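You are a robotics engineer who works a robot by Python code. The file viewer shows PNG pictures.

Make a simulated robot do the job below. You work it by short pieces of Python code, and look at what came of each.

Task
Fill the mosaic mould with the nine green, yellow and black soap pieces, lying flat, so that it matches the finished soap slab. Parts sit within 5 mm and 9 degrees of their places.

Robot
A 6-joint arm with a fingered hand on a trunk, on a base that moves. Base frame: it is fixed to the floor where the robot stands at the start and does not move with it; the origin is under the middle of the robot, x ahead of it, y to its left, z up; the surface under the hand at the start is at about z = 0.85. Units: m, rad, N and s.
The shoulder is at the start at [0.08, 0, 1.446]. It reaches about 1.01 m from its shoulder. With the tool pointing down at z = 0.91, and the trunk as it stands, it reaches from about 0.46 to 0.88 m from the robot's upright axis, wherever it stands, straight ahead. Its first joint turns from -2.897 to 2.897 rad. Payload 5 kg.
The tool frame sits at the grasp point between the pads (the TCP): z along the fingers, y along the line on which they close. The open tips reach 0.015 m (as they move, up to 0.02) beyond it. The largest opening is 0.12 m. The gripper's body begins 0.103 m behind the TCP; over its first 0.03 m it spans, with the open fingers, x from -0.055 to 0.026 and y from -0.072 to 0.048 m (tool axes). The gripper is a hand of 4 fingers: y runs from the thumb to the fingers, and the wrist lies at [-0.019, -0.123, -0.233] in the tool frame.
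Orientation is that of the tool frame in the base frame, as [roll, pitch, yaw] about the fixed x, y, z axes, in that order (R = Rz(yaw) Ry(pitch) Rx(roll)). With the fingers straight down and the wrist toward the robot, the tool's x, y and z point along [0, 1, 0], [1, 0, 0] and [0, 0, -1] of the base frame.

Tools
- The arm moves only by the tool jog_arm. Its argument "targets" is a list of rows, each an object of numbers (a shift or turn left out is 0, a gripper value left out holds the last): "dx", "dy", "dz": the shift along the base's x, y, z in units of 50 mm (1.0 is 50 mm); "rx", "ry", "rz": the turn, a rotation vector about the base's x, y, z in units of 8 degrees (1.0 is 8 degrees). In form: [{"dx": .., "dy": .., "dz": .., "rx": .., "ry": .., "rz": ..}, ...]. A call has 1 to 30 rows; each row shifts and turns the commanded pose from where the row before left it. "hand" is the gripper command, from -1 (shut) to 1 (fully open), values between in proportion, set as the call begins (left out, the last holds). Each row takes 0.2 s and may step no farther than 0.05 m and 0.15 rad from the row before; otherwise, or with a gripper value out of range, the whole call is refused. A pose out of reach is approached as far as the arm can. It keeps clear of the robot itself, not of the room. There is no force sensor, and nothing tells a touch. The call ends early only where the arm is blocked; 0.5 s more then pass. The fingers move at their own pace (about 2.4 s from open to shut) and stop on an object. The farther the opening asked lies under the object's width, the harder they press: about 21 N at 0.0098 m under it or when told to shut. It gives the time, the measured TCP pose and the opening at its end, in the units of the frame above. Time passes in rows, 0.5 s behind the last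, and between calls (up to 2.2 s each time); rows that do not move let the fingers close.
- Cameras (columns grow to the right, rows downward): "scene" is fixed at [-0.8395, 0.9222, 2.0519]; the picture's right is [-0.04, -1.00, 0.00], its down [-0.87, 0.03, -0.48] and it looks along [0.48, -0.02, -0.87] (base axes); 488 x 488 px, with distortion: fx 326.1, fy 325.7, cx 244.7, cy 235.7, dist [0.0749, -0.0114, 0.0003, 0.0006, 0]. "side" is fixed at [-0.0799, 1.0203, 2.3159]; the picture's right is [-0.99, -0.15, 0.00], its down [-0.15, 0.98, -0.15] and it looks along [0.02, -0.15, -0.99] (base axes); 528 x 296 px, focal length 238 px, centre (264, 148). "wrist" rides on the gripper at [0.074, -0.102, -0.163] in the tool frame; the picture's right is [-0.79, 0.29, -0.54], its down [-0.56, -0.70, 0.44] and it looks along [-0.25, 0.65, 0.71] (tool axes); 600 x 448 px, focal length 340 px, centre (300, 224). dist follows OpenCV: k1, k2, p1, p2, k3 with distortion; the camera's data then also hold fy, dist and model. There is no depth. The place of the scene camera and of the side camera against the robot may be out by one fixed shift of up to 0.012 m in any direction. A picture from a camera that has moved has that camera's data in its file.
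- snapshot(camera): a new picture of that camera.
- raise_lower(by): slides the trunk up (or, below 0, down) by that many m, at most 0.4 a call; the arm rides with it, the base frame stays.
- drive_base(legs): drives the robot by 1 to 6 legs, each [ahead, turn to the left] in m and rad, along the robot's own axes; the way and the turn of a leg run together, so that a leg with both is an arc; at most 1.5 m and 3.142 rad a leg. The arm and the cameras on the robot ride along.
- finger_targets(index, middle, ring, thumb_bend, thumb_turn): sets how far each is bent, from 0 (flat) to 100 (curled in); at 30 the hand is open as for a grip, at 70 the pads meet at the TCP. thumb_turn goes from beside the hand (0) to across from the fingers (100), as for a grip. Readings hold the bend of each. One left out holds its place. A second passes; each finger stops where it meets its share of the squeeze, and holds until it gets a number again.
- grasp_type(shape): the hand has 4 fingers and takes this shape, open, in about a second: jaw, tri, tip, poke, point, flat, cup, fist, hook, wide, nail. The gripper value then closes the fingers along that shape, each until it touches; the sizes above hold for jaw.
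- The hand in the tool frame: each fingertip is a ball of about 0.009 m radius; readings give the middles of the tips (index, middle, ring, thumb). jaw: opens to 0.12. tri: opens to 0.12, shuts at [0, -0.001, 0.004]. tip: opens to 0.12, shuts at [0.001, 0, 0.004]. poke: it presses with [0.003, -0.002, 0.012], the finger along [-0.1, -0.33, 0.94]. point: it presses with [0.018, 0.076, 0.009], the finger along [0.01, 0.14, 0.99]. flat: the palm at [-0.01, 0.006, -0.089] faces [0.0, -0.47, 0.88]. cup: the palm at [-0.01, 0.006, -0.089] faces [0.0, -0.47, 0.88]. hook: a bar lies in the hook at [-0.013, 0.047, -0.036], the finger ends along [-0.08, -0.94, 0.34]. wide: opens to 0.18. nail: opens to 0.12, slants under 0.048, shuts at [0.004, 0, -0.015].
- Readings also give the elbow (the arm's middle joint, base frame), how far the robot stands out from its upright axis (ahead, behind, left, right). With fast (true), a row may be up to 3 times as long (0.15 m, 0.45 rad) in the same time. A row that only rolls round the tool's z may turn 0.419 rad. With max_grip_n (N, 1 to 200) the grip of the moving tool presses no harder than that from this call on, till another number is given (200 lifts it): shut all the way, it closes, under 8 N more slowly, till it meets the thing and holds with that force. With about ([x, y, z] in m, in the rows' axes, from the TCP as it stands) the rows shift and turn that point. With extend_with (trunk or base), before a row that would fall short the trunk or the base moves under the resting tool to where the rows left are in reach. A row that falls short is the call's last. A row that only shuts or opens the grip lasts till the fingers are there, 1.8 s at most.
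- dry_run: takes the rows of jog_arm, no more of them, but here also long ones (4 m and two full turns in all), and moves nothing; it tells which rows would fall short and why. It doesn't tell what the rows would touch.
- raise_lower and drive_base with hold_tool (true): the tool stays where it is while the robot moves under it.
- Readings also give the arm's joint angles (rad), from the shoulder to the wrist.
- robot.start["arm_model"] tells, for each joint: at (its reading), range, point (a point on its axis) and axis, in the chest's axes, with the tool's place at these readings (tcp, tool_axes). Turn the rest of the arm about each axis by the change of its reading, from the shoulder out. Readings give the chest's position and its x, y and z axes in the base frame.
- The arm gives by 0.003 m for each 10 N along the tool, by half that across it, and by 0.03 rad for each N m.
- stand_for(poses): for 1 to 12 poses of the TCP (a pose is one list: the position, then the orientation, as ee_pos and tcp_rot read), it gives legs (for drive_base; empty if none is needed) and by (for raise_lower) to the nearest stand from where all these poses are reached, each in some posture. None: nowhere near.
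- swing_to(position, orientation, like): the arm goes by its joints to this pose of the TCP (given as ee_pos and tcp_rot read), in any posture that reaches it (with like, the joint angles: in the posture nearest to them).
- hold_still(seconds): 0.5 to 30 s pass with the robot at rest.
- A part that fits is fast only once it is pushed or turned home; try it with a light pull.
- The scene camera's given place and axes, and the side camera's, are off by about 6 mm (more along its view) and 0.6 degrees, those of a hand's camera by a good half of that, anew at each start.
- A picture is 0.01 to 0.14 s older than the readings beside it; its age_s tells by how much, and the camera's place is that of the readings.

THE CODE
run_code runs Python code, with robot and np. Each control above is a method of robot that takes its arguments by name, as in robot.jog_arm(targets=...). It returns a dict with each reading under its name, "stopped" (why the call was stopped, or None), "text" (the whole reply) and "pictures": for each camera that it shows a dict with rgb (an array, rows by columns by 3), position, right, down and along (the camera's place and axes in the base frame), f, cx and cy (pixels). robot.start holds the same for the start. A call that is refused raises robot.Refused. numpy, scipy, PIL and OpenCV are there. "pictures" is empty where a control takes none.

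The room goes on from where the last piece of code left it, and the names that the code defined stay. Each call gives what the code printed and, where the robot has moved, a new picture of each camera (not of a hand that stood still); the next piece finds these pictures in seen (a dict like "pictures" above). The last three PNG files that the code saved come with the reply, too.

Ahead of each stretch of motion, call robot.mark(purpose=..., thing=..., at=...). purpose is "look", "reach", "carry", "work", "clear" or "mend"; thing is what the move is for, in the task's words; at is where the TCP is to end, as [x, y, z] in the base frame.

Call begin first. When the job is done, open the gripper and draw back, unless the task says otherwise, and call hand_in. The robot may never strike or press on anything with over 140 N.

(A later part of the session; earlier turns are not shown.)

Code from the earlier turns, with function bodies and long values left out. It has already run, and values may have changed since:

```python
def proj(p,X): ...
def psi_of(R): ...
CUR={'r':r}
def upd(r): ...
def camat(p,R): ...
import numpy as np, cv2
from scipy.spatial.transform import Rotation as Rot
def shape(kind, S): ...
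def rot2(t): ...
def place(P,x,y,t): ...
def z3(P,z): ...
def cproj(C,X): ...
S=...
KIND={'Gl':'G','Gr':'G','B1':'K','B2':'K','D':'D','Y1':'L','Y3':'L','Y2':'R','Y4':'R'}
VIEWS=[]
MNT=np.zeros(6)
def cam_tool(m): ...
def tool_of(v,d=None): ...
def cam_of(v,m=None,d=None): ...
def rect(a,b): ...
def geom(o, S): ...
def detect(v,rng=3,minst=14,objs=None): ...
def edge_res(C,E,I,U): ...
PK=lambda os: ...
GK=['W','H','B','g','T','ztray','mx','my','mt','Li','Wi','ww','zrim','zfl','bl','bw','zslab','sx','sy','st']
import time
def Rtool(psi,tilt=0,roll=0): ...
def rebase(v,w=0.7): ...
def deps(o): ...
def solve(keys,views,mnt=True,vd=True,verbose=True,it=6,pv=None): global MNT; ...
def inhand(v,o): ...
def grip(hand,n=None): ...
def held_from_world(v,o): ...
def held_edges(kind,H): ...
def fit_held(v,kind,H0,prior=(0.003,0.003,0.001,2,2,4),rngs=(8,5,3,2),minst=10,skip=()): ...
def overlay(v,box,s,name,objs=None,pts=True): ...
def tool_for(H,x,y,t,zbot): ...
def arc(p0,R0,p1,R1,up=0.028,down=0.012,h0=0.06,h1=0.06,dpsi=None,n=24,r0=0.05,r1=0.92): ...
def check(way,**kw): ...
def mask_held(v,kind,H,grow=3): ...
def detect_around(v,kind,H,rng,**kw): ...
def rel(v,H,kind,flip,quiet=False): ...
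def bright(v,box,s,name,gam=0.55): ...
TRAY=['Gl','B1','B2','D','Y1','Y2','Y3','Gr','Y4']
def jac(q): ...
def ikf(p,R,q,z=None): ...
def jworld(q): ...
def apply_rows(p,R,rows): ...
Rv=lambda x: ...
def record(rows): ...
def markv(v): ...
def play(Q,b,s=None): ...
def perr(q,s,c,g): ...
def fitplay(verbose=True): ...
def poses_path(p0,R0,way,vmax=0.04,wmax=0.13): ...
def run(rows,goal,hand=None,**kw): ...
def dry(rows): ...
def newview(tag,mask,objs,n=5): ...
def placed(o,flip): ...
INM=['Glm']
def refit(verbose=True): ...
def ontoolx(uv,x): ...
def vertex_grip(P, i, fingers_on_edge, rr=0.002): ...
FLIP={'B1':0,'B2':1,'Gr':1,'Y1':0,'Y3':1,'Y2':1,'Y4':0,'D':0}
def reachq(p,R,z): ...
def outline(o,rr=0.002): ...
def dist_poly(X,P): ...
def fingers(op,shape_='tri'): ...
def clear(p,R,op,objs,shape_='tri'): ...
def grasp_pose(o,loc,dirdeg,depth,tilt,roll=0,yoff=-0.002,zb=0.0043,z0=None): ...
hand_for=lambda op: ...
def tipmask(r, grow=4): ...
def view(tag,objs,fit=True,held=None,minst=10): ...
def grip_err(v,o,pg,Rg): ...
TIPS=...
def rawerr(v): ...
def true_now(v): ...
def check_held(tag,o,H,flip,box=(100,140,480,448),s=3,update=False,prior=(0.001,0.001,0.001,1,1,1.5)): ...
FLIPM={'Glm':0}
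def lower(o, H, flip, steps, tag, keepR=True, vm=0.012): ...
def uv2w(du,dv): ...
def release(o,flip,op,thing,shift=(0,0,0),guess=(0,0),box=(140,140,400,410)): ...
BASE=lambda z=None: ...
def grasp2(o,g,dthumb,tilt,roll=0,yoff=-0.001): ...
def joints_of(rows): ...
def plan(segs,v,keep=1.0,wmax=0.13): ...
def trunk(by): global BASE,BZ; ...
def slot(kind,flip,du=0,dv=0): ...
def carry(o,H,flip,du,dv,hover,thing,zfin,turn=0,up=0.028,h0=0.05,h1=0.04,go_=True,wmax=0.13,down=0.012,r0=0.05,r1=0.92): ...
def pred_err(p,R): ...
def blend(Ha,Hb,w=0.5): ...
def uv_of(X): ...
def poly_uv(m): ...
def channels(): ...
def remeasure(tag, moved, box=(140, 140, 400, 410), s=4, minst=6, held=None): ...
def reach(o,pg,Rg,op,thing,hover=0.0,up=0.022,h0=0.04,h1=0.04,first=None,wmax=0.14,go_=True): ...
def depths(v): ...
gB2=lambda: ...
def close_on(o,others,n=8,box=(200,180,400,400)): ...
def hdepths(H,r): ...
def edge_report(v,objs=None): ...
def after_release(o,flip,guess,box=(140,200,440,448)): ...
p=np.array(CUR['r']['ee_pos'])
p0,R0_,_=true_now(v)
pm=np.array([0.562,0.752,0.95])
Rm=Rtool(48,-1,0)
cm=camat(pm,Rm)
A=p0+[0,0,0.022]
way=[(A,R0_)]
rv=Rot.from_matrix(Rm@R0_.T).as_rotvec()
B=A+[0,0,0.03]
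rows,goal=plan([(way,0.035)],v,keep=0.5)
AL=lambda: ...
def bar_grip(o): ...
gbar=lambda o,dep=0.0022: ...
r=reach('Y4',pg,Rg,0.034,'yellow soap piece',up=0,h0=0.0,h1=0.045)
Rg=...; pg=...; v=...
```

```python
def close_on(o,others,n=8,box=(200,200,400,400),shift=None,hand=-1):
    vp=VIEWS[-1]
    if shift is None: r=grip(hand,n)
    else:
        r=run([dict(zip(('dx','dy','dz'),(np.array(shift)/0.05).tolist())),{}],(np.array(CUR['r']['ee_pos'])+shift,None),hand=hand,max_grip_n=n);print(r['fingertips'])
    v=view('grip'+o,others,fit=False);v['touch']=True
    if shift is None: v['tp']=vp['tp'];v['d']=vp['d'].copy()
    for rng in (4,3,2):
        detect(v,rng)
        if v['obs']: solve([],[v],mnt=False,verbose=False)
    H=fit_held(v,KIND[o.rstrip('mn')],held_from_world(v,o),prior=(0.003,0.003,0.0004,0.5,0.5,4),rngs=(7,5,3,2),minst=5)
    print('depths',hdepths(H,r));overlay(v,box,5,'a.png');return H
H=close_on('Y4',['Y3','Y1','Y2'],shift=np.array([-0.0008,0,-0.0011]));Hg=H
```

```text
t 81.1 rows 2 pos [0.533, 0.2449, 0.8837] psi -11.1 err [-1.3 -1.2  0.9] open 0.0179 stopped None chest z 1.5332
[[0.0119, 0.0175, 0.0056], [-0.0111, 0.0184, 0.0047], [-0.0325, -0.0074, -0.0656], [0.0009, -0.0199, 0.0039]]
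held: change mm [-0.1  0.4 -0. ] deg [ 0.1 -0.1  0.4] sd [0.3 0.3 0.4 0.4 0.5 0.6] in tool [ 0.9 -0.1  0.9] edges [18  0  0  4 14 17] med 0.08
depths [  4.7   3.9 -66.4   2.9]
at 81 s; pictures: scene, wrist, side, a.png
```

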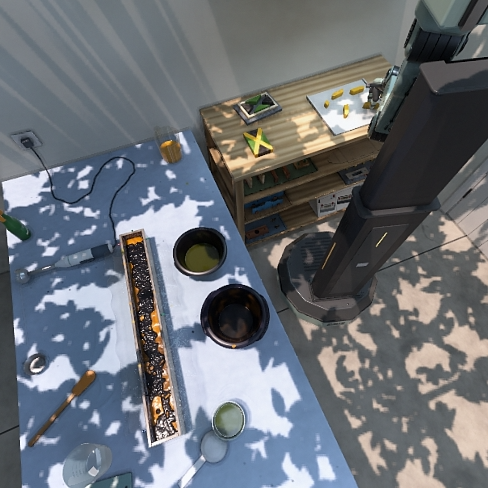

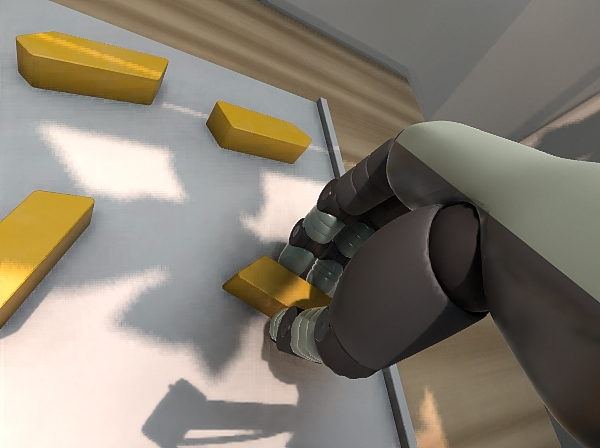

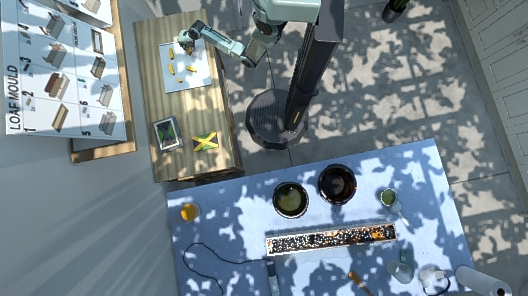

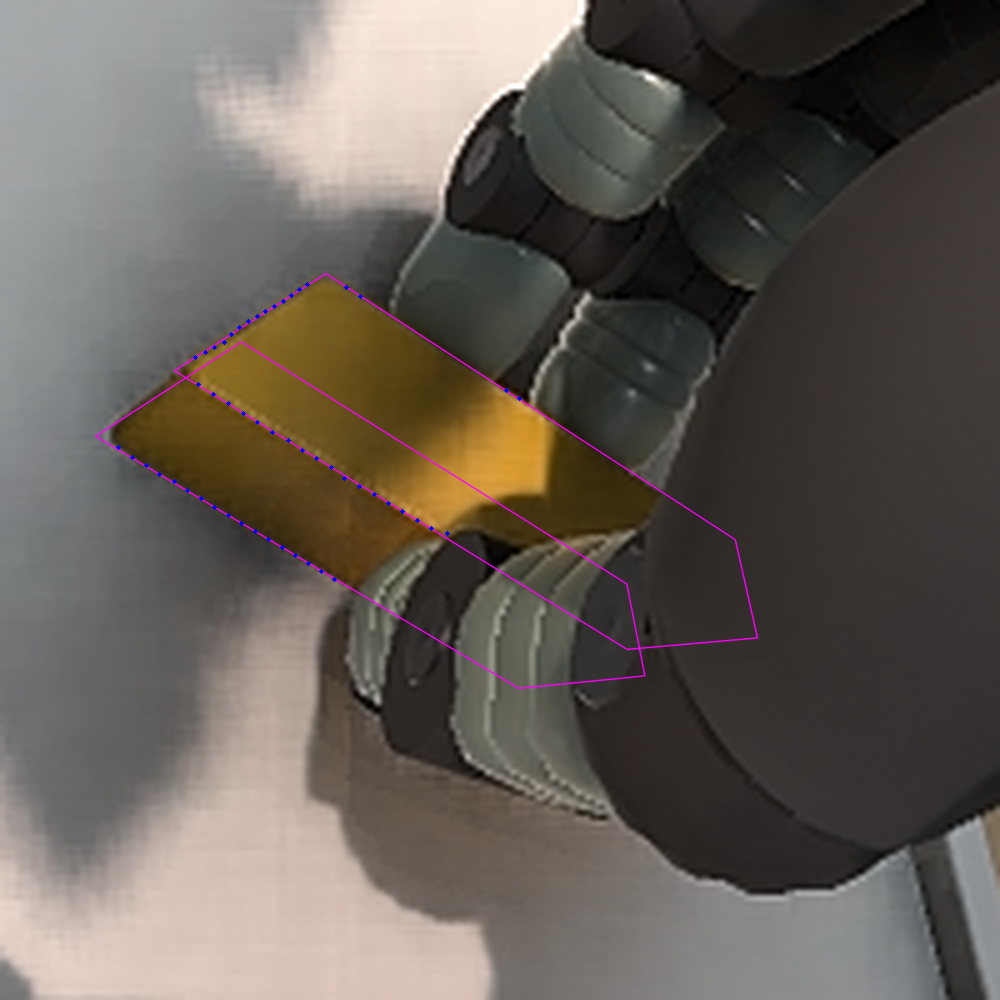

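```python
SL4={'Y1':(1,1),'Y4':(1,-1),'Y2':(-1,1),'Y3':(-1,-1)}
def axes_of(o):
    su,sv=SL4[o];al=AL();return np.array([su*np.cos(al),sv*np.sin(al)]),np.array([-su*np.sin(al),sv*np.cos(al)])
def sn(o,s,n):
    d,n_=axes_of(o);return tuple(s*d+n*n_)
def rel_sn(v,H,o):
    eb,yaw,h=rel(v,H,KIND[o],FLIP[o]);d,n_=axes_of(o);print('   along %.1f  toward green %.1f'%(eb@d*1000,eb@n_*1000));return eb@d,eb@n_,yaw,h
r=carry('Y4',H,0,*sn('Y4',-0.061,-0.0008),0.029,'yellow soap piece',0.015,up=0.026,h0=0.04,h1=0.035,down=0.008)
if r:
    print(r['fingertips'])
    H2=check_held('overY4','Y4',Hg,0);v=VIEWS[-1];rel_sn(v,Hg,'Y4');rel_sn(v,H2,'Y4');edge_report(v);CH=channels()
```

```text
turn 7 elbow min 0.82 wrist min -1.205
17 rows ok
t 85.0 rows 17 pos [0.5644, 0.8318, 0.9232] psi -3.7 err [ 1.3 -0.1  2. ] open 0.0184 stopped None chest z 1.5328
[[0.0115, 0.0167, 0.0037], [-0.0111, 0.0184, 0.0047], [-0.0331, -0.0049, -0.078], [0.0002, -0.0187, 0.0024]]

overY4 275 med 0.57 d [ 1.   0.4 -0.6 -0.4  0.  -0.5]
held: change mm [0.2 0.2 0.4] deg [-0.8  0.8 -0.1] sd [0.4 0.4 0.8 0.7 0.8 0.7] in tool [0.9 0.2 0.5] edges [17  0  0  2 14 18] med 0.21
as gripped:
piece off its place (u,v) foot [-50.5  33.6] top [-50.4  33.7] yaw -0.1 foot over floor 29.8 tip middles over floor [ 50.   48.9 131.6  51.5]
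as seen now:
piece off its place (u,v) foot [-50.6  33.5] top [-50.2  33.9] yaw -0.3 foot over floor 30.2 tip middles over floor [ 50.   48.9 131.6  51.5]
Glm off (u,v) mm [0.9 1. ] yaw 0.6
B1m off (u,v) mm [ 0.7 -2.2] yaw -0.3
Grm off (u,v) mm [-1.4 -0.5] yaw 0.6
B2m off (u,v) mm [-1.1  1.5] yaw -0.1
piece off its place (u,v) foot [-50.5  33.6] top [-50.4  33.7] yaw -0.1 foot over floor 29.8 tip middles over floor [ 50.   48.9 131.6  51.5]
   along -60.6  toward green -2.3
piece off its place (u,v) foot [-50.6  33.5] top [-50.2  33.9] yaw -0.3 foot over floor 30.2 tip middles over floor [ 50.   48.9 131.6  51.5]
   along -60.7  toward green -2.1
overY4 mould {1: (4, 0.1), 2: (25, 0.5), 3: (5, 1.2), 4: (1, -0.3), 5: (14, 0.5), 6: (23, -0.1), 7: (19, -0.7), 9: (4, 0.6), 14: (22, 0.0), 16: (3, -0.8), 17: (14, -0.2), 19: (8, -1.0)}
overY4 Glm {1: (9, -0.5), 2: (8, -0.0), 5: (7, -0.2)}
overY4 Grm {0: (18, -0.7), 1: (17, 1.2), 3: (23, 0.1)}
overY4 B2m {0: (20, 0.4), 1: (6, -1.5), 2: (25, 0.2)}
+u+v black,green side at s=22/65: [[-13.6, 11.8], [-13.8, 12.3]] width [25.4 26.1] bar 20.9
+u-v black,green side at s=22/65: [[-10.0, 12.5], [-9.8, 12.1]] width [22.5 21.9] bar 20.9
-u+v black,green side at s=22/65: [[-10.8, 12.7], [-10.7, 12.2]] width [23.5 23. ] bar 20.9
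-u-v black,green side at s=22/65: [[-13.2, 11.1], [-13.3, 11.6]] width [24.4 24.9] bar 20.9
at 85 s; pictures: scene, wrist, side, a.png, b.png
```

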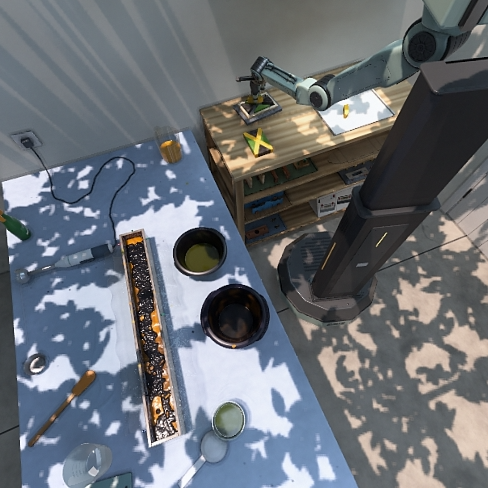

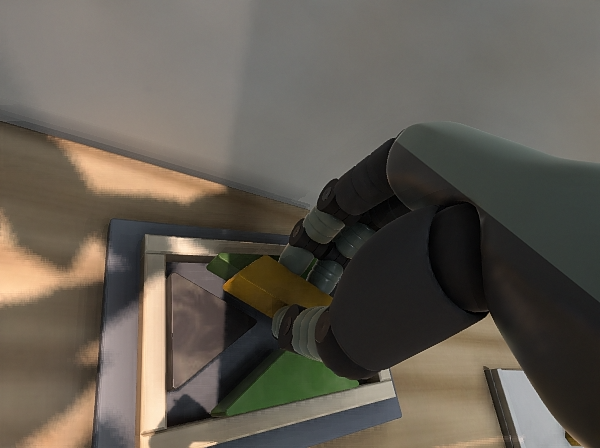

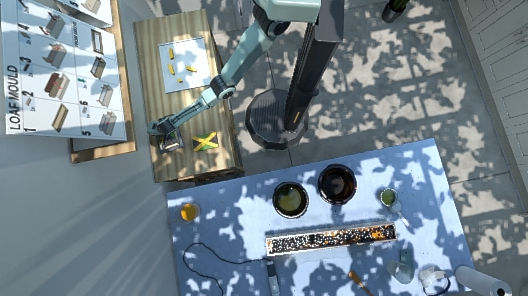

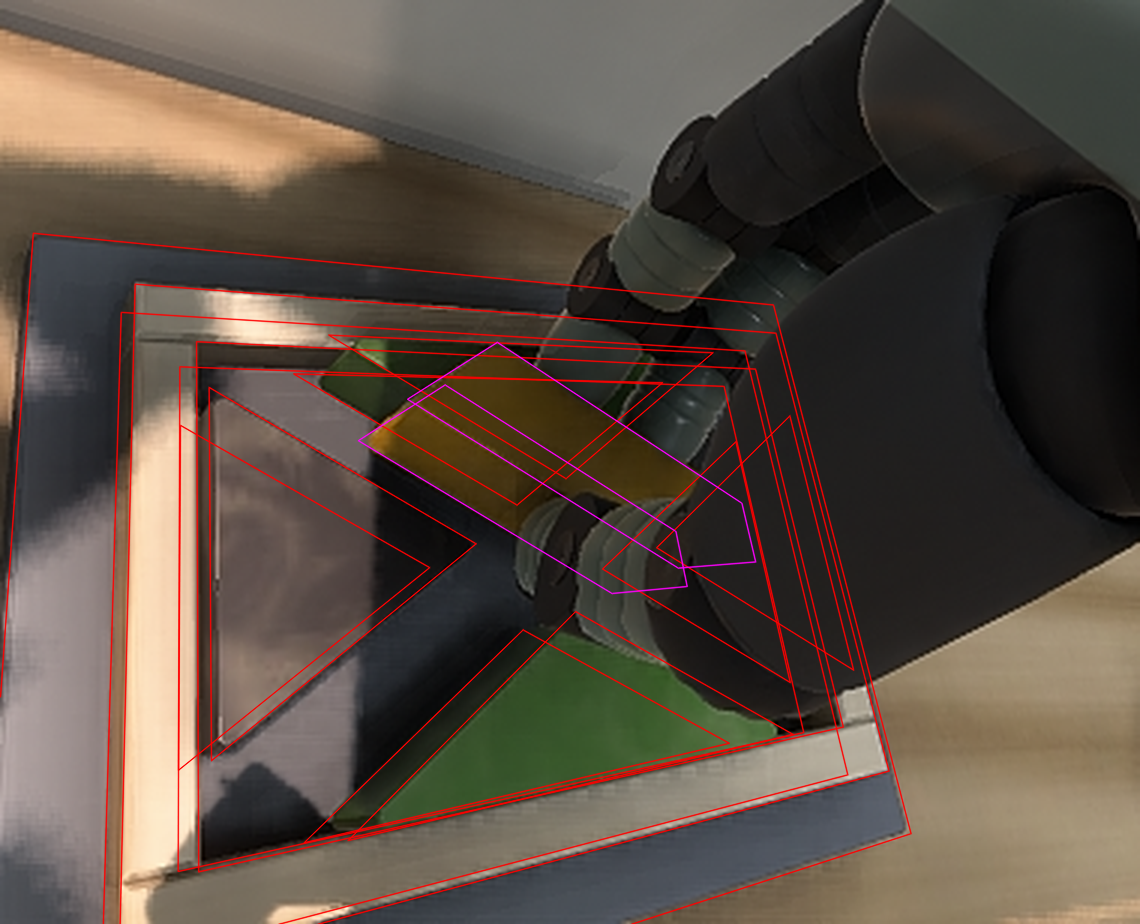

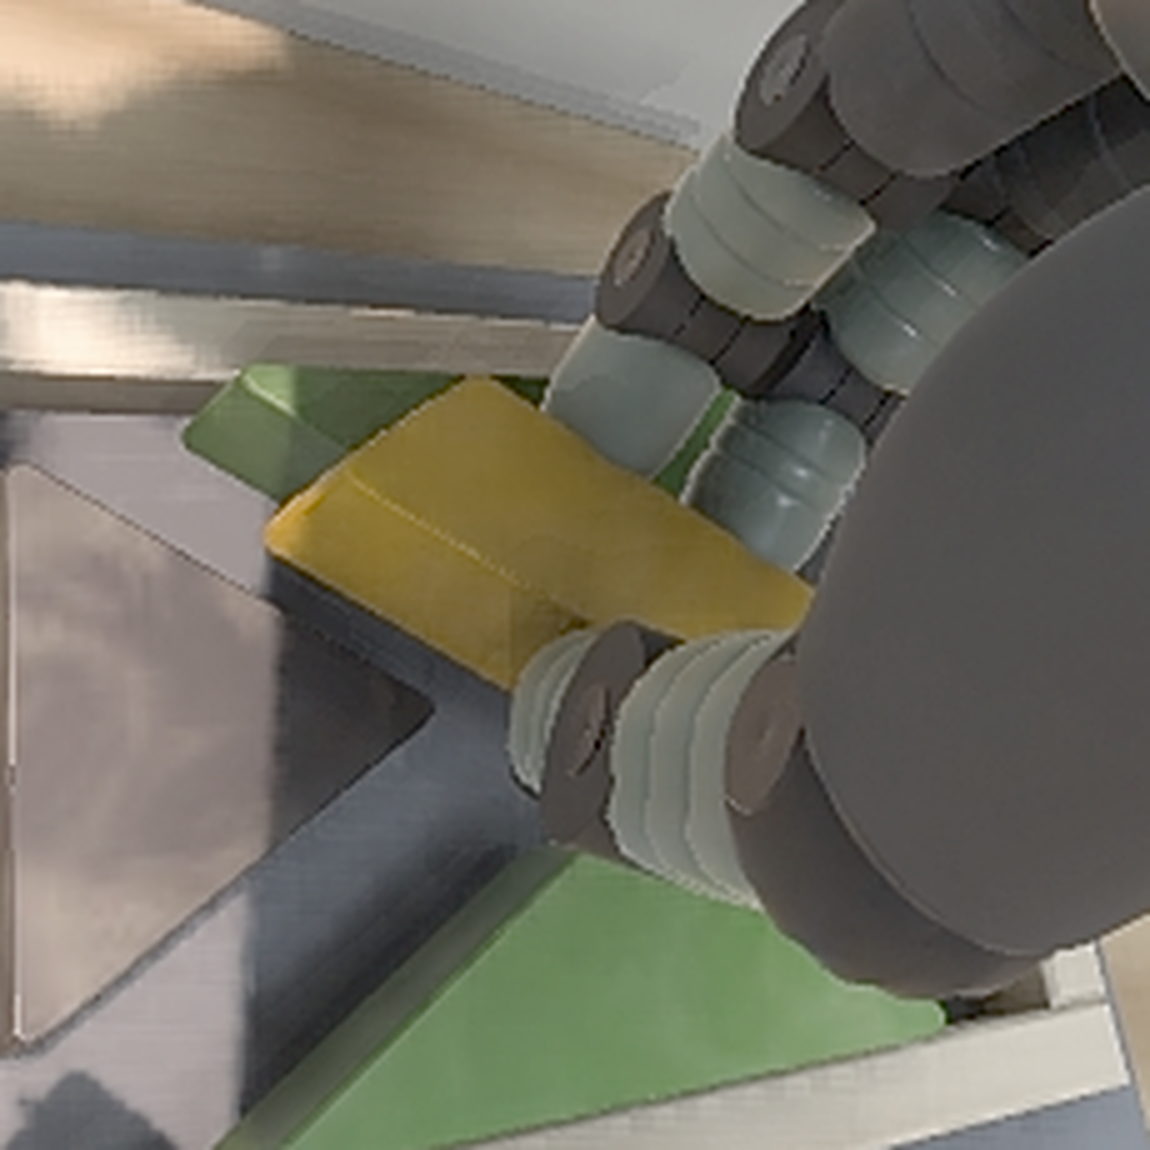

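```python
S.update(cp=0.001,cb=0.0005,cf=0.001,cd=0.001)
CK=['cp','cb','cf','cd']
def kvec(E,nout,top,C0,up=np.array([0,0,1.])):
    # shift of the seen edge per unit of edge radius
    K=np.zeros((len(E),3))
    for i in range(len(E)):
        if top[i]==0: continue
        z=up*top[i];w=C0-E[i].mean(0);a_,b_=w@nout[i],w@z
        if a_>0 and b_>0: m=(nout[i]+z)/np.sqrt(2)
        elif a_<=0 and b_<=0: continue
        else: m=(abs(b_)*nout[i]+abs(a_)*z)/np.hypot(a_,b_)
        K[i]=m-nout[i]-z
    return K
def outn(E,up=np.array([0,0,1.])):
    t=E[:,1]-E[:,0];n=np.cross(t,up);return n/np.linalg.norm(n,axis=1)[:,None]
def kmeta(o,E,C0):
    n=outn(E)
    if o=='slab': return np.zeros((len(E),3)),['cp']*len(E)
    if o=='mould':
        n[:4]*=-1;return kvec(E,n,[1]*8+[0]*8+[1]*4,C0),['cf']*16+['cd']*4
    h=len(E)//2;return kvec(E,n,[1]*h+[-1]*h,C0),['cp']*h+['cb']*h
def adj(E,km,S): return E+(km[0]*np.array([S[k] for k in km[1]])[:,None])[:,None,:]
def vres(v,o):
    C=cam_of(v);E=geom(o,S)[0];return edge_res(C,adj(E,kmeta(o,E,C[0]),S),*v['obs'][o])
def solve(keys,views,mnt=True,vd=True,verbose=True,it=6,pv=None):
    global MNT
    n=len(keys);sc_=np.array([0.02 if (k.endswith('t') and k!='T') else 0.001 for k in keys])
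    s6=np.array([.001]*3+[.003]*3);N=n+6+6*len(views);h=1e-3
    for _ in range(it):
        A=np.zeros((N,N));b_=np.zeros(N);G={};Gd={}
        def acc(idx,J,e,w):
            A[np.ix_(idx,idx)]+=J.T@(J*w[:,None]);b_[idx]-=J.T@(w*e)
        for vi,v in enumerate(views):
            C=cam_of(v);Cs=[cam_of(v,MNT+h*s6*np.eye(6)[j]) for j in range(6)]+[cam_of(v,None,v['d']+h*s6*np.eye(6)[j]) for j in range(6)]
            vidx=list(range(n+6+6*vi,n+12+6*vi))
            for o,(I,U) in v['obs'].items():
                if o not in G:
                    G[o]=geom(o,S)[0];dp=deps(o)|({'cf','cd'} if o=='mould' else {'cp','cb'});Gd[o]=[]
                    for i,k in enumerate(keys):
                        if k in dp: S2={**S,k:S[k]+h*sc_[i]};Gd[o].append((i,geom(o,S2)[0],S2))
                km=kmeta(o,G[o],C[0]);E0=adj(G[o],km,S);e=edge_res(C,E0,I,U)
                J=np.stack([edge_res(C,adj(E,km,S2),I,U)-e for _,E,S2 in Gd[o]]+[edge_res(c_,E0,I,U)-e for c_ in Cs],1)/h
                acc([g_[0] for g_ in Gd[o]]+list(range(n,n+6))+vidx,J,e,0.8/(1+(e/0.6)**2))
            acc(vidx,np.eye(6),v['d']/s6,(s6/np.array([.0006]*3+[.0013]*3))**2*(1 if vd else 1e8))
        midx=list(range(n,n+6));acc(midx,np.eye(6),MNT/s6,(s6/np.array([.003]*3+[.005]*3))**2)
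        for X,u in TIPS:
            e=cproj(cam_tool(MNT),X)-u;J=np.stack([cproj(cam_tool(MNT+h*s6*np.eye(6)[j]),X)-u-e for j in range(6)],1)/h
            acc(midx,J,e,np.ones(2)/0.9**2)
        if not mnt: A[midx,midx]+=1e9
        A[range(n),range(n)]+=1/30**2
        dx=np.linalg.solve(A,b_)
        for i,k in enumerate(keys): S[k]+=dx[i]*sc_[i]
        MNT=MNT+dx[n:n+6]*s6
        for vi,v in enumerate(views): v['d']=v['d']+dx[n+6+6*vi:n+12+6*vi]*s6
        if np.abs(dx).max()<0.01: break
    if verbose:
        sd_=np.sqrt(np.diag(np.linalg.inv(A)))
        print(' '.join(k+'=%.1f(%.1f)'%((np.degrees(S[k]),np.degrees(sd_[i]*sc_[i])) if sc_[i]>0.01 else (S[k]*1000,sd_[i])) for i,k in enumerate(keys)))
        if mnt: print('mount mm',MNT[:3]*1000,'deg',np.degrees(MNT[3:]),'sd',sd_[n:n+6].round(1))
        for v in (pv or views[-3:]):
            e=np.concatenate([vres(v,o) for o in v['obs']] or [[0]])
            print(v['tag'],len(e),'med %.2f'%np.median(np.abs(e)),'d',np.round(v['d']*1000,1))
def edge_report(v,objs=None):
    for o in (objs or v['obs']):
        I=v['obs'][o][0];e=vres(v,o)
        print(v['tag'],o,{int(i):(int((I==i).sum()),round(float(np.median(e[I==i])),1)) for i in np.unique(I)})
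_he=held_edges
def held_edges(kind,H):
    E=_he(kind,H);up=H[1][:,2];h=len(E)//2
    return adj(E,(kvec(E,outn(E,up),[1]*h+[-1]*h,cam_tool(MNT)[0],up),['cp']*h+['cb']*h),S)
GK+=CK
tot=lambda:np.mean([np.mean(np.log1p((vres(v,o)/0.6)**2)) for v in VIEWS for o in v['obs']])
Sb=dict(S);S.update(cp=0,cb=0,cf=0,cd=0);print('cost before',tot());S.update(Sb)
t0=time.time();solve(GK+PK(TRAY+INM),VIEWS,it=12,pv=VIEWS[-8:]);print('cost after',tot(),time.time()-t0)
for k in INM: placed(k,FLIPM[k])
CH=channels();edge_report(VIEWS[-1])
```

```text
cost before 0.17053657166305997
W=149.8(0.5) H=91.9(0.4) B=21.9(0.1) g=0.4(0.1) T=23.9(0.2) ztray=858.5(0.5) mx=561.5(0.2) my=819.0(0.2) mt=-61.7(0.0) Li=151.1(0.2) Wi=93.1(0.2) ww=11.6(0.1) zrim=882.5(0.5) zfl=868.4(0.5) bl=209.6(0.3) bw=150.4(0.3) zslab=873.9(1.7) sx=321.0(0.6) sy=829.1(0.9) st=20.7(0.1) cp=0.7(0.2) cb=1.4(0.3) cf=-0.3(0.2) cd=1.5(0.4) Glx=415.9(0.2) Gly=382.8(0.3) Glt=-71.5(0.2) B1x=610.9(0.2) B1y=487.1(0.2) B1t=-153.0(0.2) B2x=472.2(0.2) B2y=451.2(0.2) B2t=-57.4(0.2) Dx=557.7(0.2) Dy=464.4(0.2) Dt=177.5(0.2) Y1x=650.7(0.2) Y1y=293.2(0.2) Y1t=-100.1(0.2) Y2x=628.1(0.2) Y2y=398.4(0.2) Y2t=152.3(0.1) Y3x=502.3(0.2) Y3y=376.1(0.2) Y3t=141.3(0.1) Grx=484.0(0.2) Gry=207.4(0.3) Grt=-71.0(0.2) Y4x=532.9(0.2) Y4y=245.8(0.2) Y4t=-69.5(0.1) Glmx=592.9(0.3) Glmy=834.8(0.2) Glmt=-60.9(0.1) B1mx=586.4(0.3) B1my=767.2(0.2) B1mt=-61.9(0.2) Grmx=529.5(0.3) Grmy=803.4(0.3) Grmt=118.9(0.2) B2mx=535.0(0.3) B2my=870.4(0.2) B2mt=118.1(0.2)
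mount mm [-0.4214  2.4997  4.1225] deg [ 0.3426  0.0199 -0.1637] sd [0.2 0.2 0.4 0.2 0.1 0.2]
turnB2 150 med 0.11 d [ 0.  -0.  -0.2  0.2  0.2  0.3]
overLeft 136 med 0.16 d [ 0.2  0.5  0.2  0.   0.3 -0.1]
inLeft 148 med 0.15 d [ 0.5 -0.1  0.4 -0.2 -0.1 -0.1]
relB2 220 med 0.17 d [ 0.6 -0.1  0.5  0.1  0.  -0.2]
passMould 576 med 0.14 d [-0.2 -0.4  0.3  0.3  0.2 -0.3]
atY4 360 med 0.15 d [-0.4  0.4  0.3  0.1 -0.4  0.3]
gripY4 296 med 0.15 d [ 0.1 -0.4  0.  -0.6 -0.6  0.8]
overY4 275 med 0.32 d [ 0.5  0.2  0.2 -0.3  0.2 -0.1]
cost after 0.15591136199251526 4.686922788619995
Glm off (u,v) mm [1.  0.3] yaw 0.7
B1m off (u,v) mm [ 0.5 -2.7] yaw -0.2
Grm off (u,v) mm [-1.5 -0.8] yaw 0.6
B2m off (u,v) mm [-0.9  1.1] yaw -0.3
+u+v black,green side at s=22/65: [[-13.8, 11.1], [-14.0, 11.7]] width [24.9 25.7] bar 21.2
+u-v black,green side at s=22/65: [[-9.4, 12.7], [-9.2, 12.3]] width [22.1 21.5] bar 21.2
-u+v black,green side at s=22/65: [[-11.0, 12.1], [-10.8, 11.5]] width [23.1 22.3] bar 21.2
-u-v black,green side at s=22/65: [[-12.6, 11.2], [-12.8, 11.7]] width [23.9 24.5] bar 21.2
overY4 mould {1: (4, -0.1), 2: (25, 0.4), 3: (5, 2.0), 4: (1, -0.0), 5: (14, 0.2), 6: (23, -0.3), 7: (19, -0.1), 9: (4, 0.2), 14: (22, 0.0), 16: (3, -0.2), 17: (14, -0.2), 19: (8, -0.8)}
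overY4 Glm {1: (9, -0.2), 2: (8, -0.1), 5: (7, -0.3)}
overY4 Grm {0: (18, -0.5), 1: (17, 0.9), 3: (23, 0.2)}
overY4 B2m {0: (20, 0.1), 1: (6, -0.9), 2: (25, -0.2)}
at 85 s; pictures: none, as the robot has not moved
```

```python
vv={v['tag']:v for v in VIEWS}
for t in ('inRight','inRight2','inNear','inNear2','inFar','inLeft'):
    w=vv[t];p,R=tool_of(w);print(t,np.round(((p+np.array(w['r']['fingertips'])@R.T)[:,2]-S['zrim'])*1000,1),np.round((p+R@[0,-0.02,0.0032])[2]*1000-S['zrim']*1000,1))
vg=vv['gripY4'];Hg=fit_held(vg,'R',held_from_world(vg,'Y4'),prior=(0.003,0.003,0.0003,0.4,0.4,4),rngs=(3,2),minst=5)
v=VIEWS[-1]
for rng in (2,2): detect_around(v,'R',Hg,rng,minst=6);solve(GK+PK(TRAY+INM),VIEWS,verbose=False)
H2=fit_held(v,'R',Hg,prior=(0.001,0.001,0.0005,0.7,0.7,1.5),rngs=(3,2),minst=5);print(hdepths(Hg,v['r']))
rel_sn(v,Hg,'Y4');rel_sn(v,H2,'Y4');edge_report(v);CH=channels()
for k in INM: placed(k,FLIPM[k])
overlay(v,(130,220,400,448),5,'a.png')
```

```text
inRight [12.7 13.4 93.2 12.3] 12.6
inRight2 [12.7 13.3 93.3 12.4] 12.7
inNear [ 8.2  7.  90.2 12.1] 12.4
inNear2 [ 9.1  7.9 91.1 13. ] 13.3
inFar [11.3 10.9 92.2 11.9] 11.8
inLeft [11.1  9.1 84.3  7.4] 9.6
held: change mm [ 0.1  0.4 -0. ] deg [ 0.1 -0.   0.4] sd [0.2 0.3 0.3 0.3 0.4 0.6] in tool [ 0.8 -0.1  0.7] edges [18  0  0  4 14 17] med 0.10
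held: change mm [0.2 0.2 0.1] deg [-0.4  0.4 -0.2] sd [0.3 0.3 0.5 0.6 0.6 0.7] in tool [0.8 0.1 0.6] edges [17  0  0  2 14 18] med 0.26
[  3.    4.1 -78.6   1.6]
piece off its place (u,v) foot [-50.6  33.2] top [-50.6  33.2] yaw -0.1 foot over floor 29.6 tip middles over floor [ 50.5  49.4 132.1  52. ]
   along -60.5  toward green -1.8
piece off its place (u,v) foot [-50.7  33.2] top [-50.4  33.4] yaw -0.2 foot over floor 29.7 tip middles over floor [ 50.5  49.4 132.1  52. ]
   along -60.5  toward green -1.8
overY4 mould {1: (4, -0.1), 2: (25, 0.5), 3: (3, 1.8), 4: (1, -0.0), 5: (14, 0.2), 6: (23, -0.2), 7: (18, -0.1), 9: (4, 0.2), 14: (24, 0.1), 16: (2, -0.1), 17: (15, -0.2), 19: (9, -0.7)}
overY4 Glm {1: (9, -0.2), 2: (8, -0.1), 5: (6, -0.2)}
overY4 Grm {0: (20, -0.5), 1: (17, 0.9), 3: (24, 0.2)}
overY4 B2m {0: (20, 0.0), 1: (17, -0.8), 2: (25, -0.2)}
+u+v black,green side at s=22/65: [[-13.8, 11.1], [-14.0, 11.6]] width [24.9 25.6] bar 21.2
+u-v black,green side at s=22/65: [[-9.4, 12.7], [-9.2, 12.3]] width [22.1 21.5] bar 21.2
-u+v black,green side at s=22/65: [[-11.0, 12.0], [-10.7, 11.5]] width [23.  22.2] bar 21.2
-u-v black,green side at s=22/65: [[-12.5, 11.2], [-12.8, 11.6]] width [23.7 24.4] bar 21.2
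Glm off (u,v) mm [1.  0.3] yaw 0.8
B1m off (u,v) mm [ 0.5 -2.7] yaw -0.2
Grm off (u,v) mm [-1.5 -0.8] yaw 0.5
B2m off (u,v) mm [-0.8  1.1] yaw -0.4
at 85 s; pictures: a.png
```

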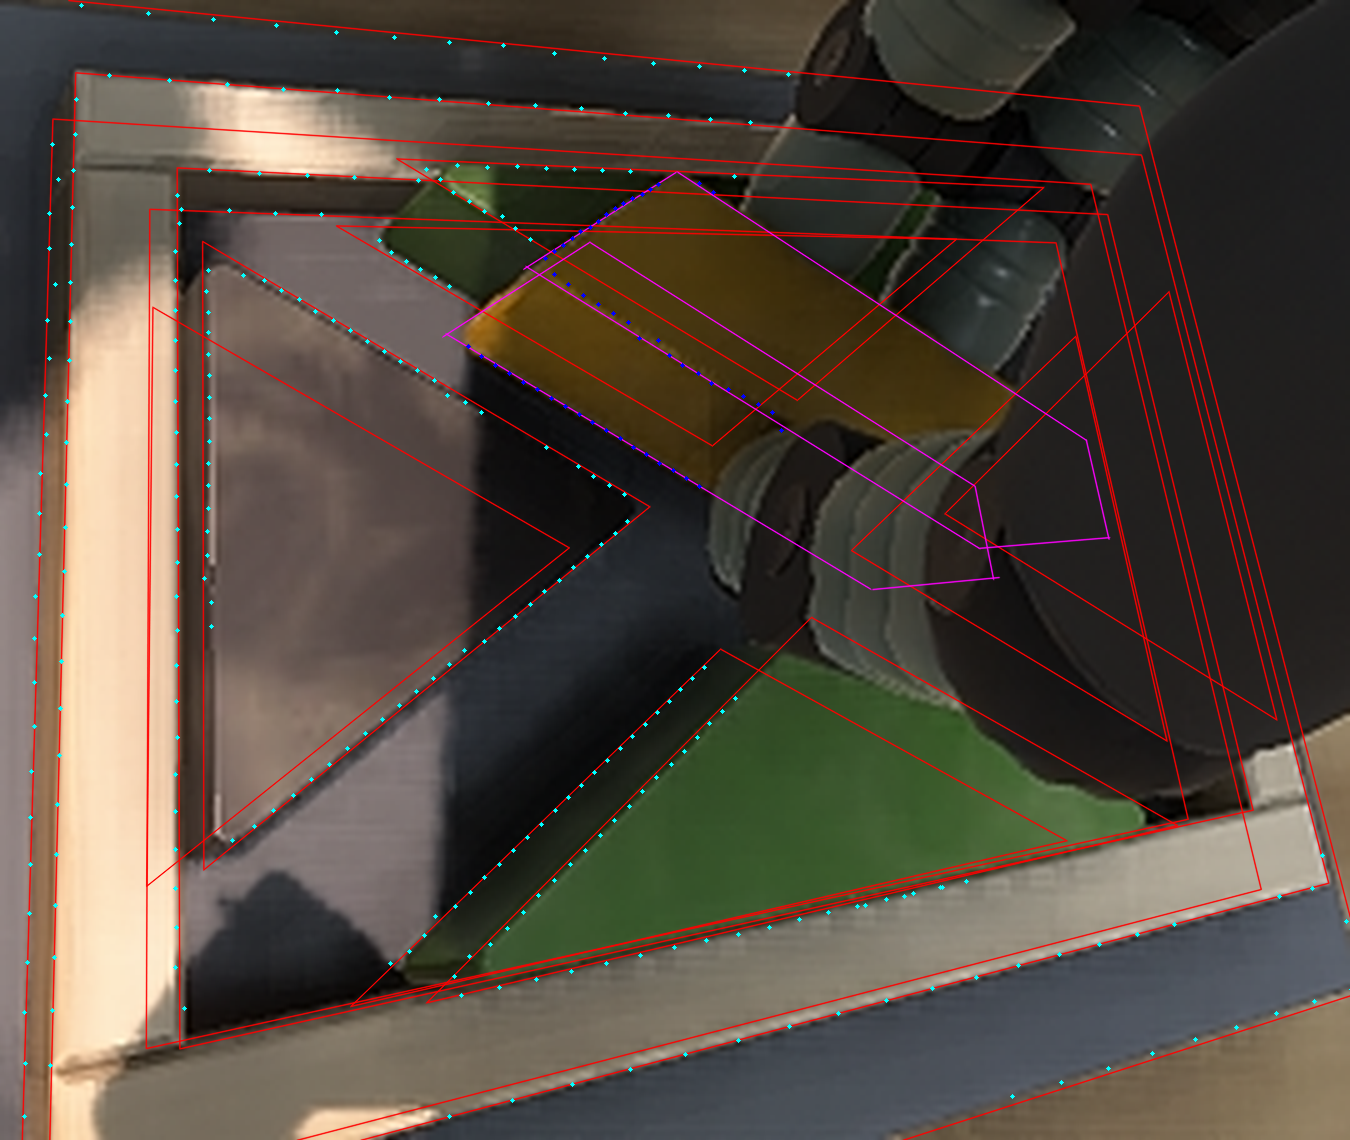

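```python
def bar_pose(o,H,s,ne,ze,phi,side=-1,yaw=0):
    # ne, ze: place and height of the bar's lower long edge on the black (side -1) or green (+1) side; phi: lean, that edge lowest
    kind=KIND[o];d,n_=axes_of(o);Rm=rot2(S['mt']);dw=np.r_[Rm@d,0];nw=np.r_[Rm@n_,0];Z=np.array([0,0,1.]);hw=(S['B']-2*S['g'])/2
    x,y,t=slot(kind,FLIP[o],*sn(o,s,ne-side*hw));top=np.array([x,y,S['zfl']+ze+S['T']]);edge=top-S['T']*Z+side*hw*nw
    Q=Rv(np.cross(Z,side*nw)*np.radians(phi));Rp=Q@Rot.from_euler('z',t+np.radians(yaw)).as_matrix();top=edge+Q@(top-edge)
    R=Rp@H[1].T;return top-R@H[0],R
def bar_state(v,H,o):
    p,R=tool_of(v);P=shape(KIND[o],S)[0];E=(z3(P,-S['T'])@H[1].T+H[0])@R.T+p;d,n_=axes_of(o);U=uv_of(E);c_=uv_of((z3(np.zeros((1,2)),-S['T'])@H[1].T+H[0])@R.T+p)[0]
    s0=np.linalg.norm(shape(KIND[o],S)[1]);tips=(p+np.array(v['r']['fingertips'])@R.T)[:,2]-S['zfl']
    print('foot corners (s,n,z):',np.round(np.c_[U@d,U@n_,E[:,2]-S['zfl']]*1000,1).tolist(),'\n  along %.1f'%((c_@d-s0)*1000),'wall gaps u,v %.1f %.1f'%((S['Li']/2-np.abs(U[:,0]).max())*1000,(S['Wi']/2-np.abs(U[:,1]).max())*1000),'tips over floor',np.round(tips*1000,1))
def move(ways,v=None,keep=1.0,vm=0.02,wmax=0.1,**kw):
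    rows,goal=plan([([w],vm) for w in ways],v or VIEWS[-1],keep=keep,wmax=wmax);return run(rows,goal,**kw)
def look_held(tag,o,H,skip=(),box=(130,200,420,440),prior=(0.001,0.001,0.001,1.5,1.5,1.5),drop=()):
    kind=KIND[o];v=view(tag,['mould']+INM,fit=False)
    for rng in (4,3,2):
        detect_around(v,kind,H,rng,minst=7)
        for m in drop: v['obs'].pop(m,None)
        solve([],[v],mnt=False,verbose=rng==2)
    H2=fit_held(v,kind,H,prior=prior,rngs=(3,2),minst=5,skip=skip)
    overlay(v,box,4,'a.png');bright(v,box,4,'b.png');return v,H2
H=blend(Hg,H2);nk=CH['+u-v'][:,0].mean();print(nk)
W1=bar_pose('Y4',H,0,nk+0.0027,0.0275,13);W2=bar_pose('Y4',H,0,nk+0.0027,0.0212,13)
rows,goal=plan([([W1],0.03),([W2],0.02)],VIEWS[-1])
if dry(rows):
    r=run(rows,goal)
    v,H2=look_held('dipY4','Y4',H);bar_state(v,H,'Y4')
```

```text
-0.00927020282099222
5 rows ok
t 86.5 rows 5 pos [0.5621, 0.7712, 0.9166] psi -3.7 err [1.5 0.2 0.7] open 0.0184 stopped None chest z 1.5328

dipY4 328 med 0.23 d [-1.1 -0.  -0.3 -0.4  0.7 -0.3]
held: change mm [0.5 0.3 0.5] deg [-1.6  1.2  0.1] sd [0.4 0.4 0.8 0.8 1.1 0.7] in tool [0.5 0.5 0.2] edges [17  0  0  2 14 18] med 0.12
foot corners (s,n,z): [[7.3, 13.8, 26.4], [69.9, 14.0, 26.3], [87.4, 3.6, 24.0], [81.0, -6.6, 21.7], [18.1, -6.8, 21.8]] 
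  along -0.0 wall gaps u,v 3.0 -2.2 tips over floor [ 40.8  39.4 125.2  49.8]
at 87 s; pictures: scene, wrist, side, a.png, b.png
```

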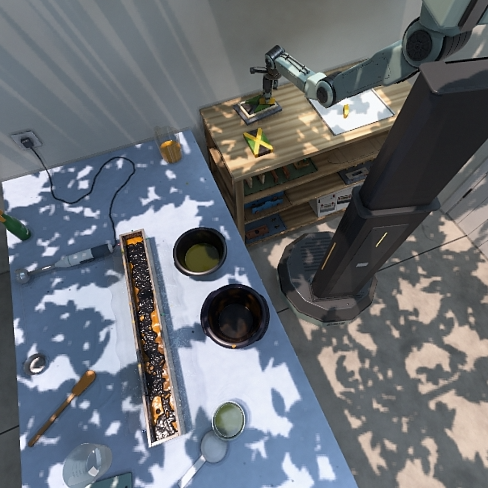

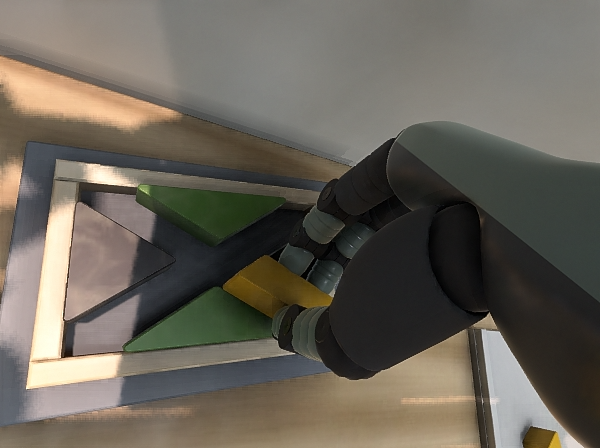

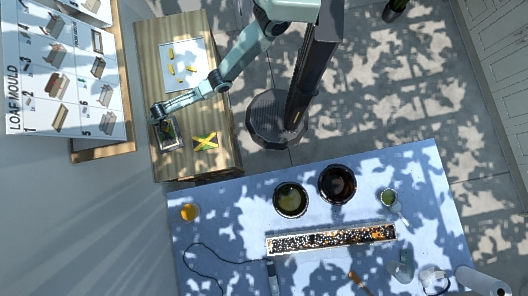

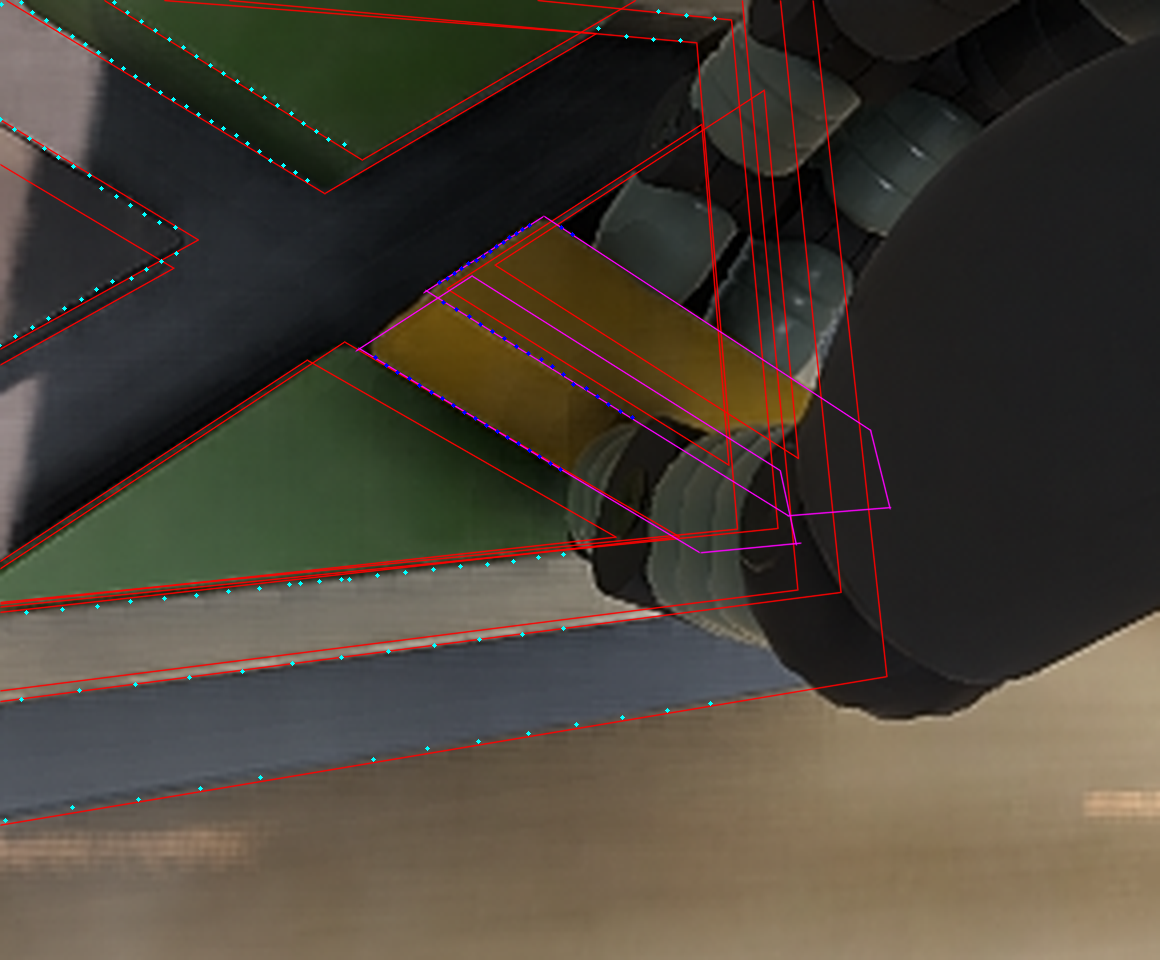

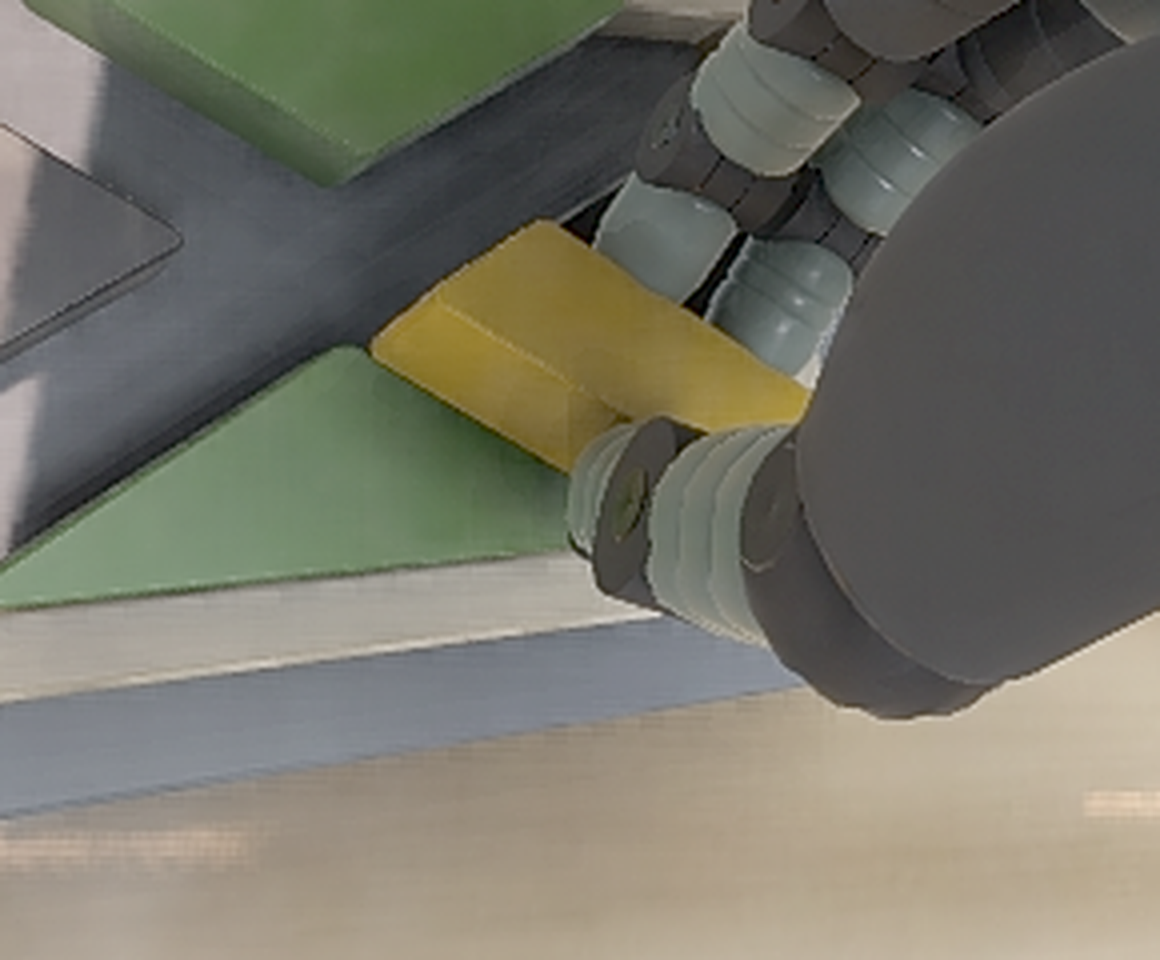

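```python
ways=[bar_pose('Y4',H,-0.0012,-0.0088,0.0207,13),bar_pose('Y4',H,-0.0024,-0.0110,0.0200,12),bar_pose('Y4',H,-0.0026,-0.0113,0.0185,6),bar_pose('Y4',H,-0.0026,-0.0115,0.0165,0),bar_pose('Y4',H,-0.0018,-0.0103,0.0163,0)]
r=move(ways,wmax=0.14)
v,H2=look_held('inY4','Y4',H,skip=(5,),drop=('B1m',));bar_state(v,H,'Y4');print(r['fingertips'])
```

```text
t 87.9 rows 5 pos [0.5607, 0.7739, 0.907] psi -3.4 err [ 2.   1.  -2.3] open 0.0183 stopped None chest z 1.533

inY4 334 med 0.17 d [-0.1 -0.2 -0.1  0.1 -0.1  0.4]
held: change mm [0.2 0.2 0.3] deg [ 0.3 -0.2  0.5] sd [0.5 0.4 0.9 1.3 1.3 0.8] in tool [0.7 0.3 0.4] edges [17  0  0  2 14] med 0.13
foot corners (s,n,z): [[5.7, 10.1, 13.8], [68.3, 9.8, 14.1], [85.7, -1.0, 14.1], [79.2, -11.4, 14.1], [16.4, -11.2, 13.9]] 
  along -1.7 wall gaps u,v 2.0 2.5 tips over floor [ 34.9  33.9 116.6  36.2]
[[0.0115, 0.0167, 0.0037], [-0.0111, 0.0184, 0.0047], [-0.0331, -0.0049, -0.078], [0.0002, -0.0187, 0.0024]]
at 88 s; pictures: scene, wrist, side, a.png, b.png
```

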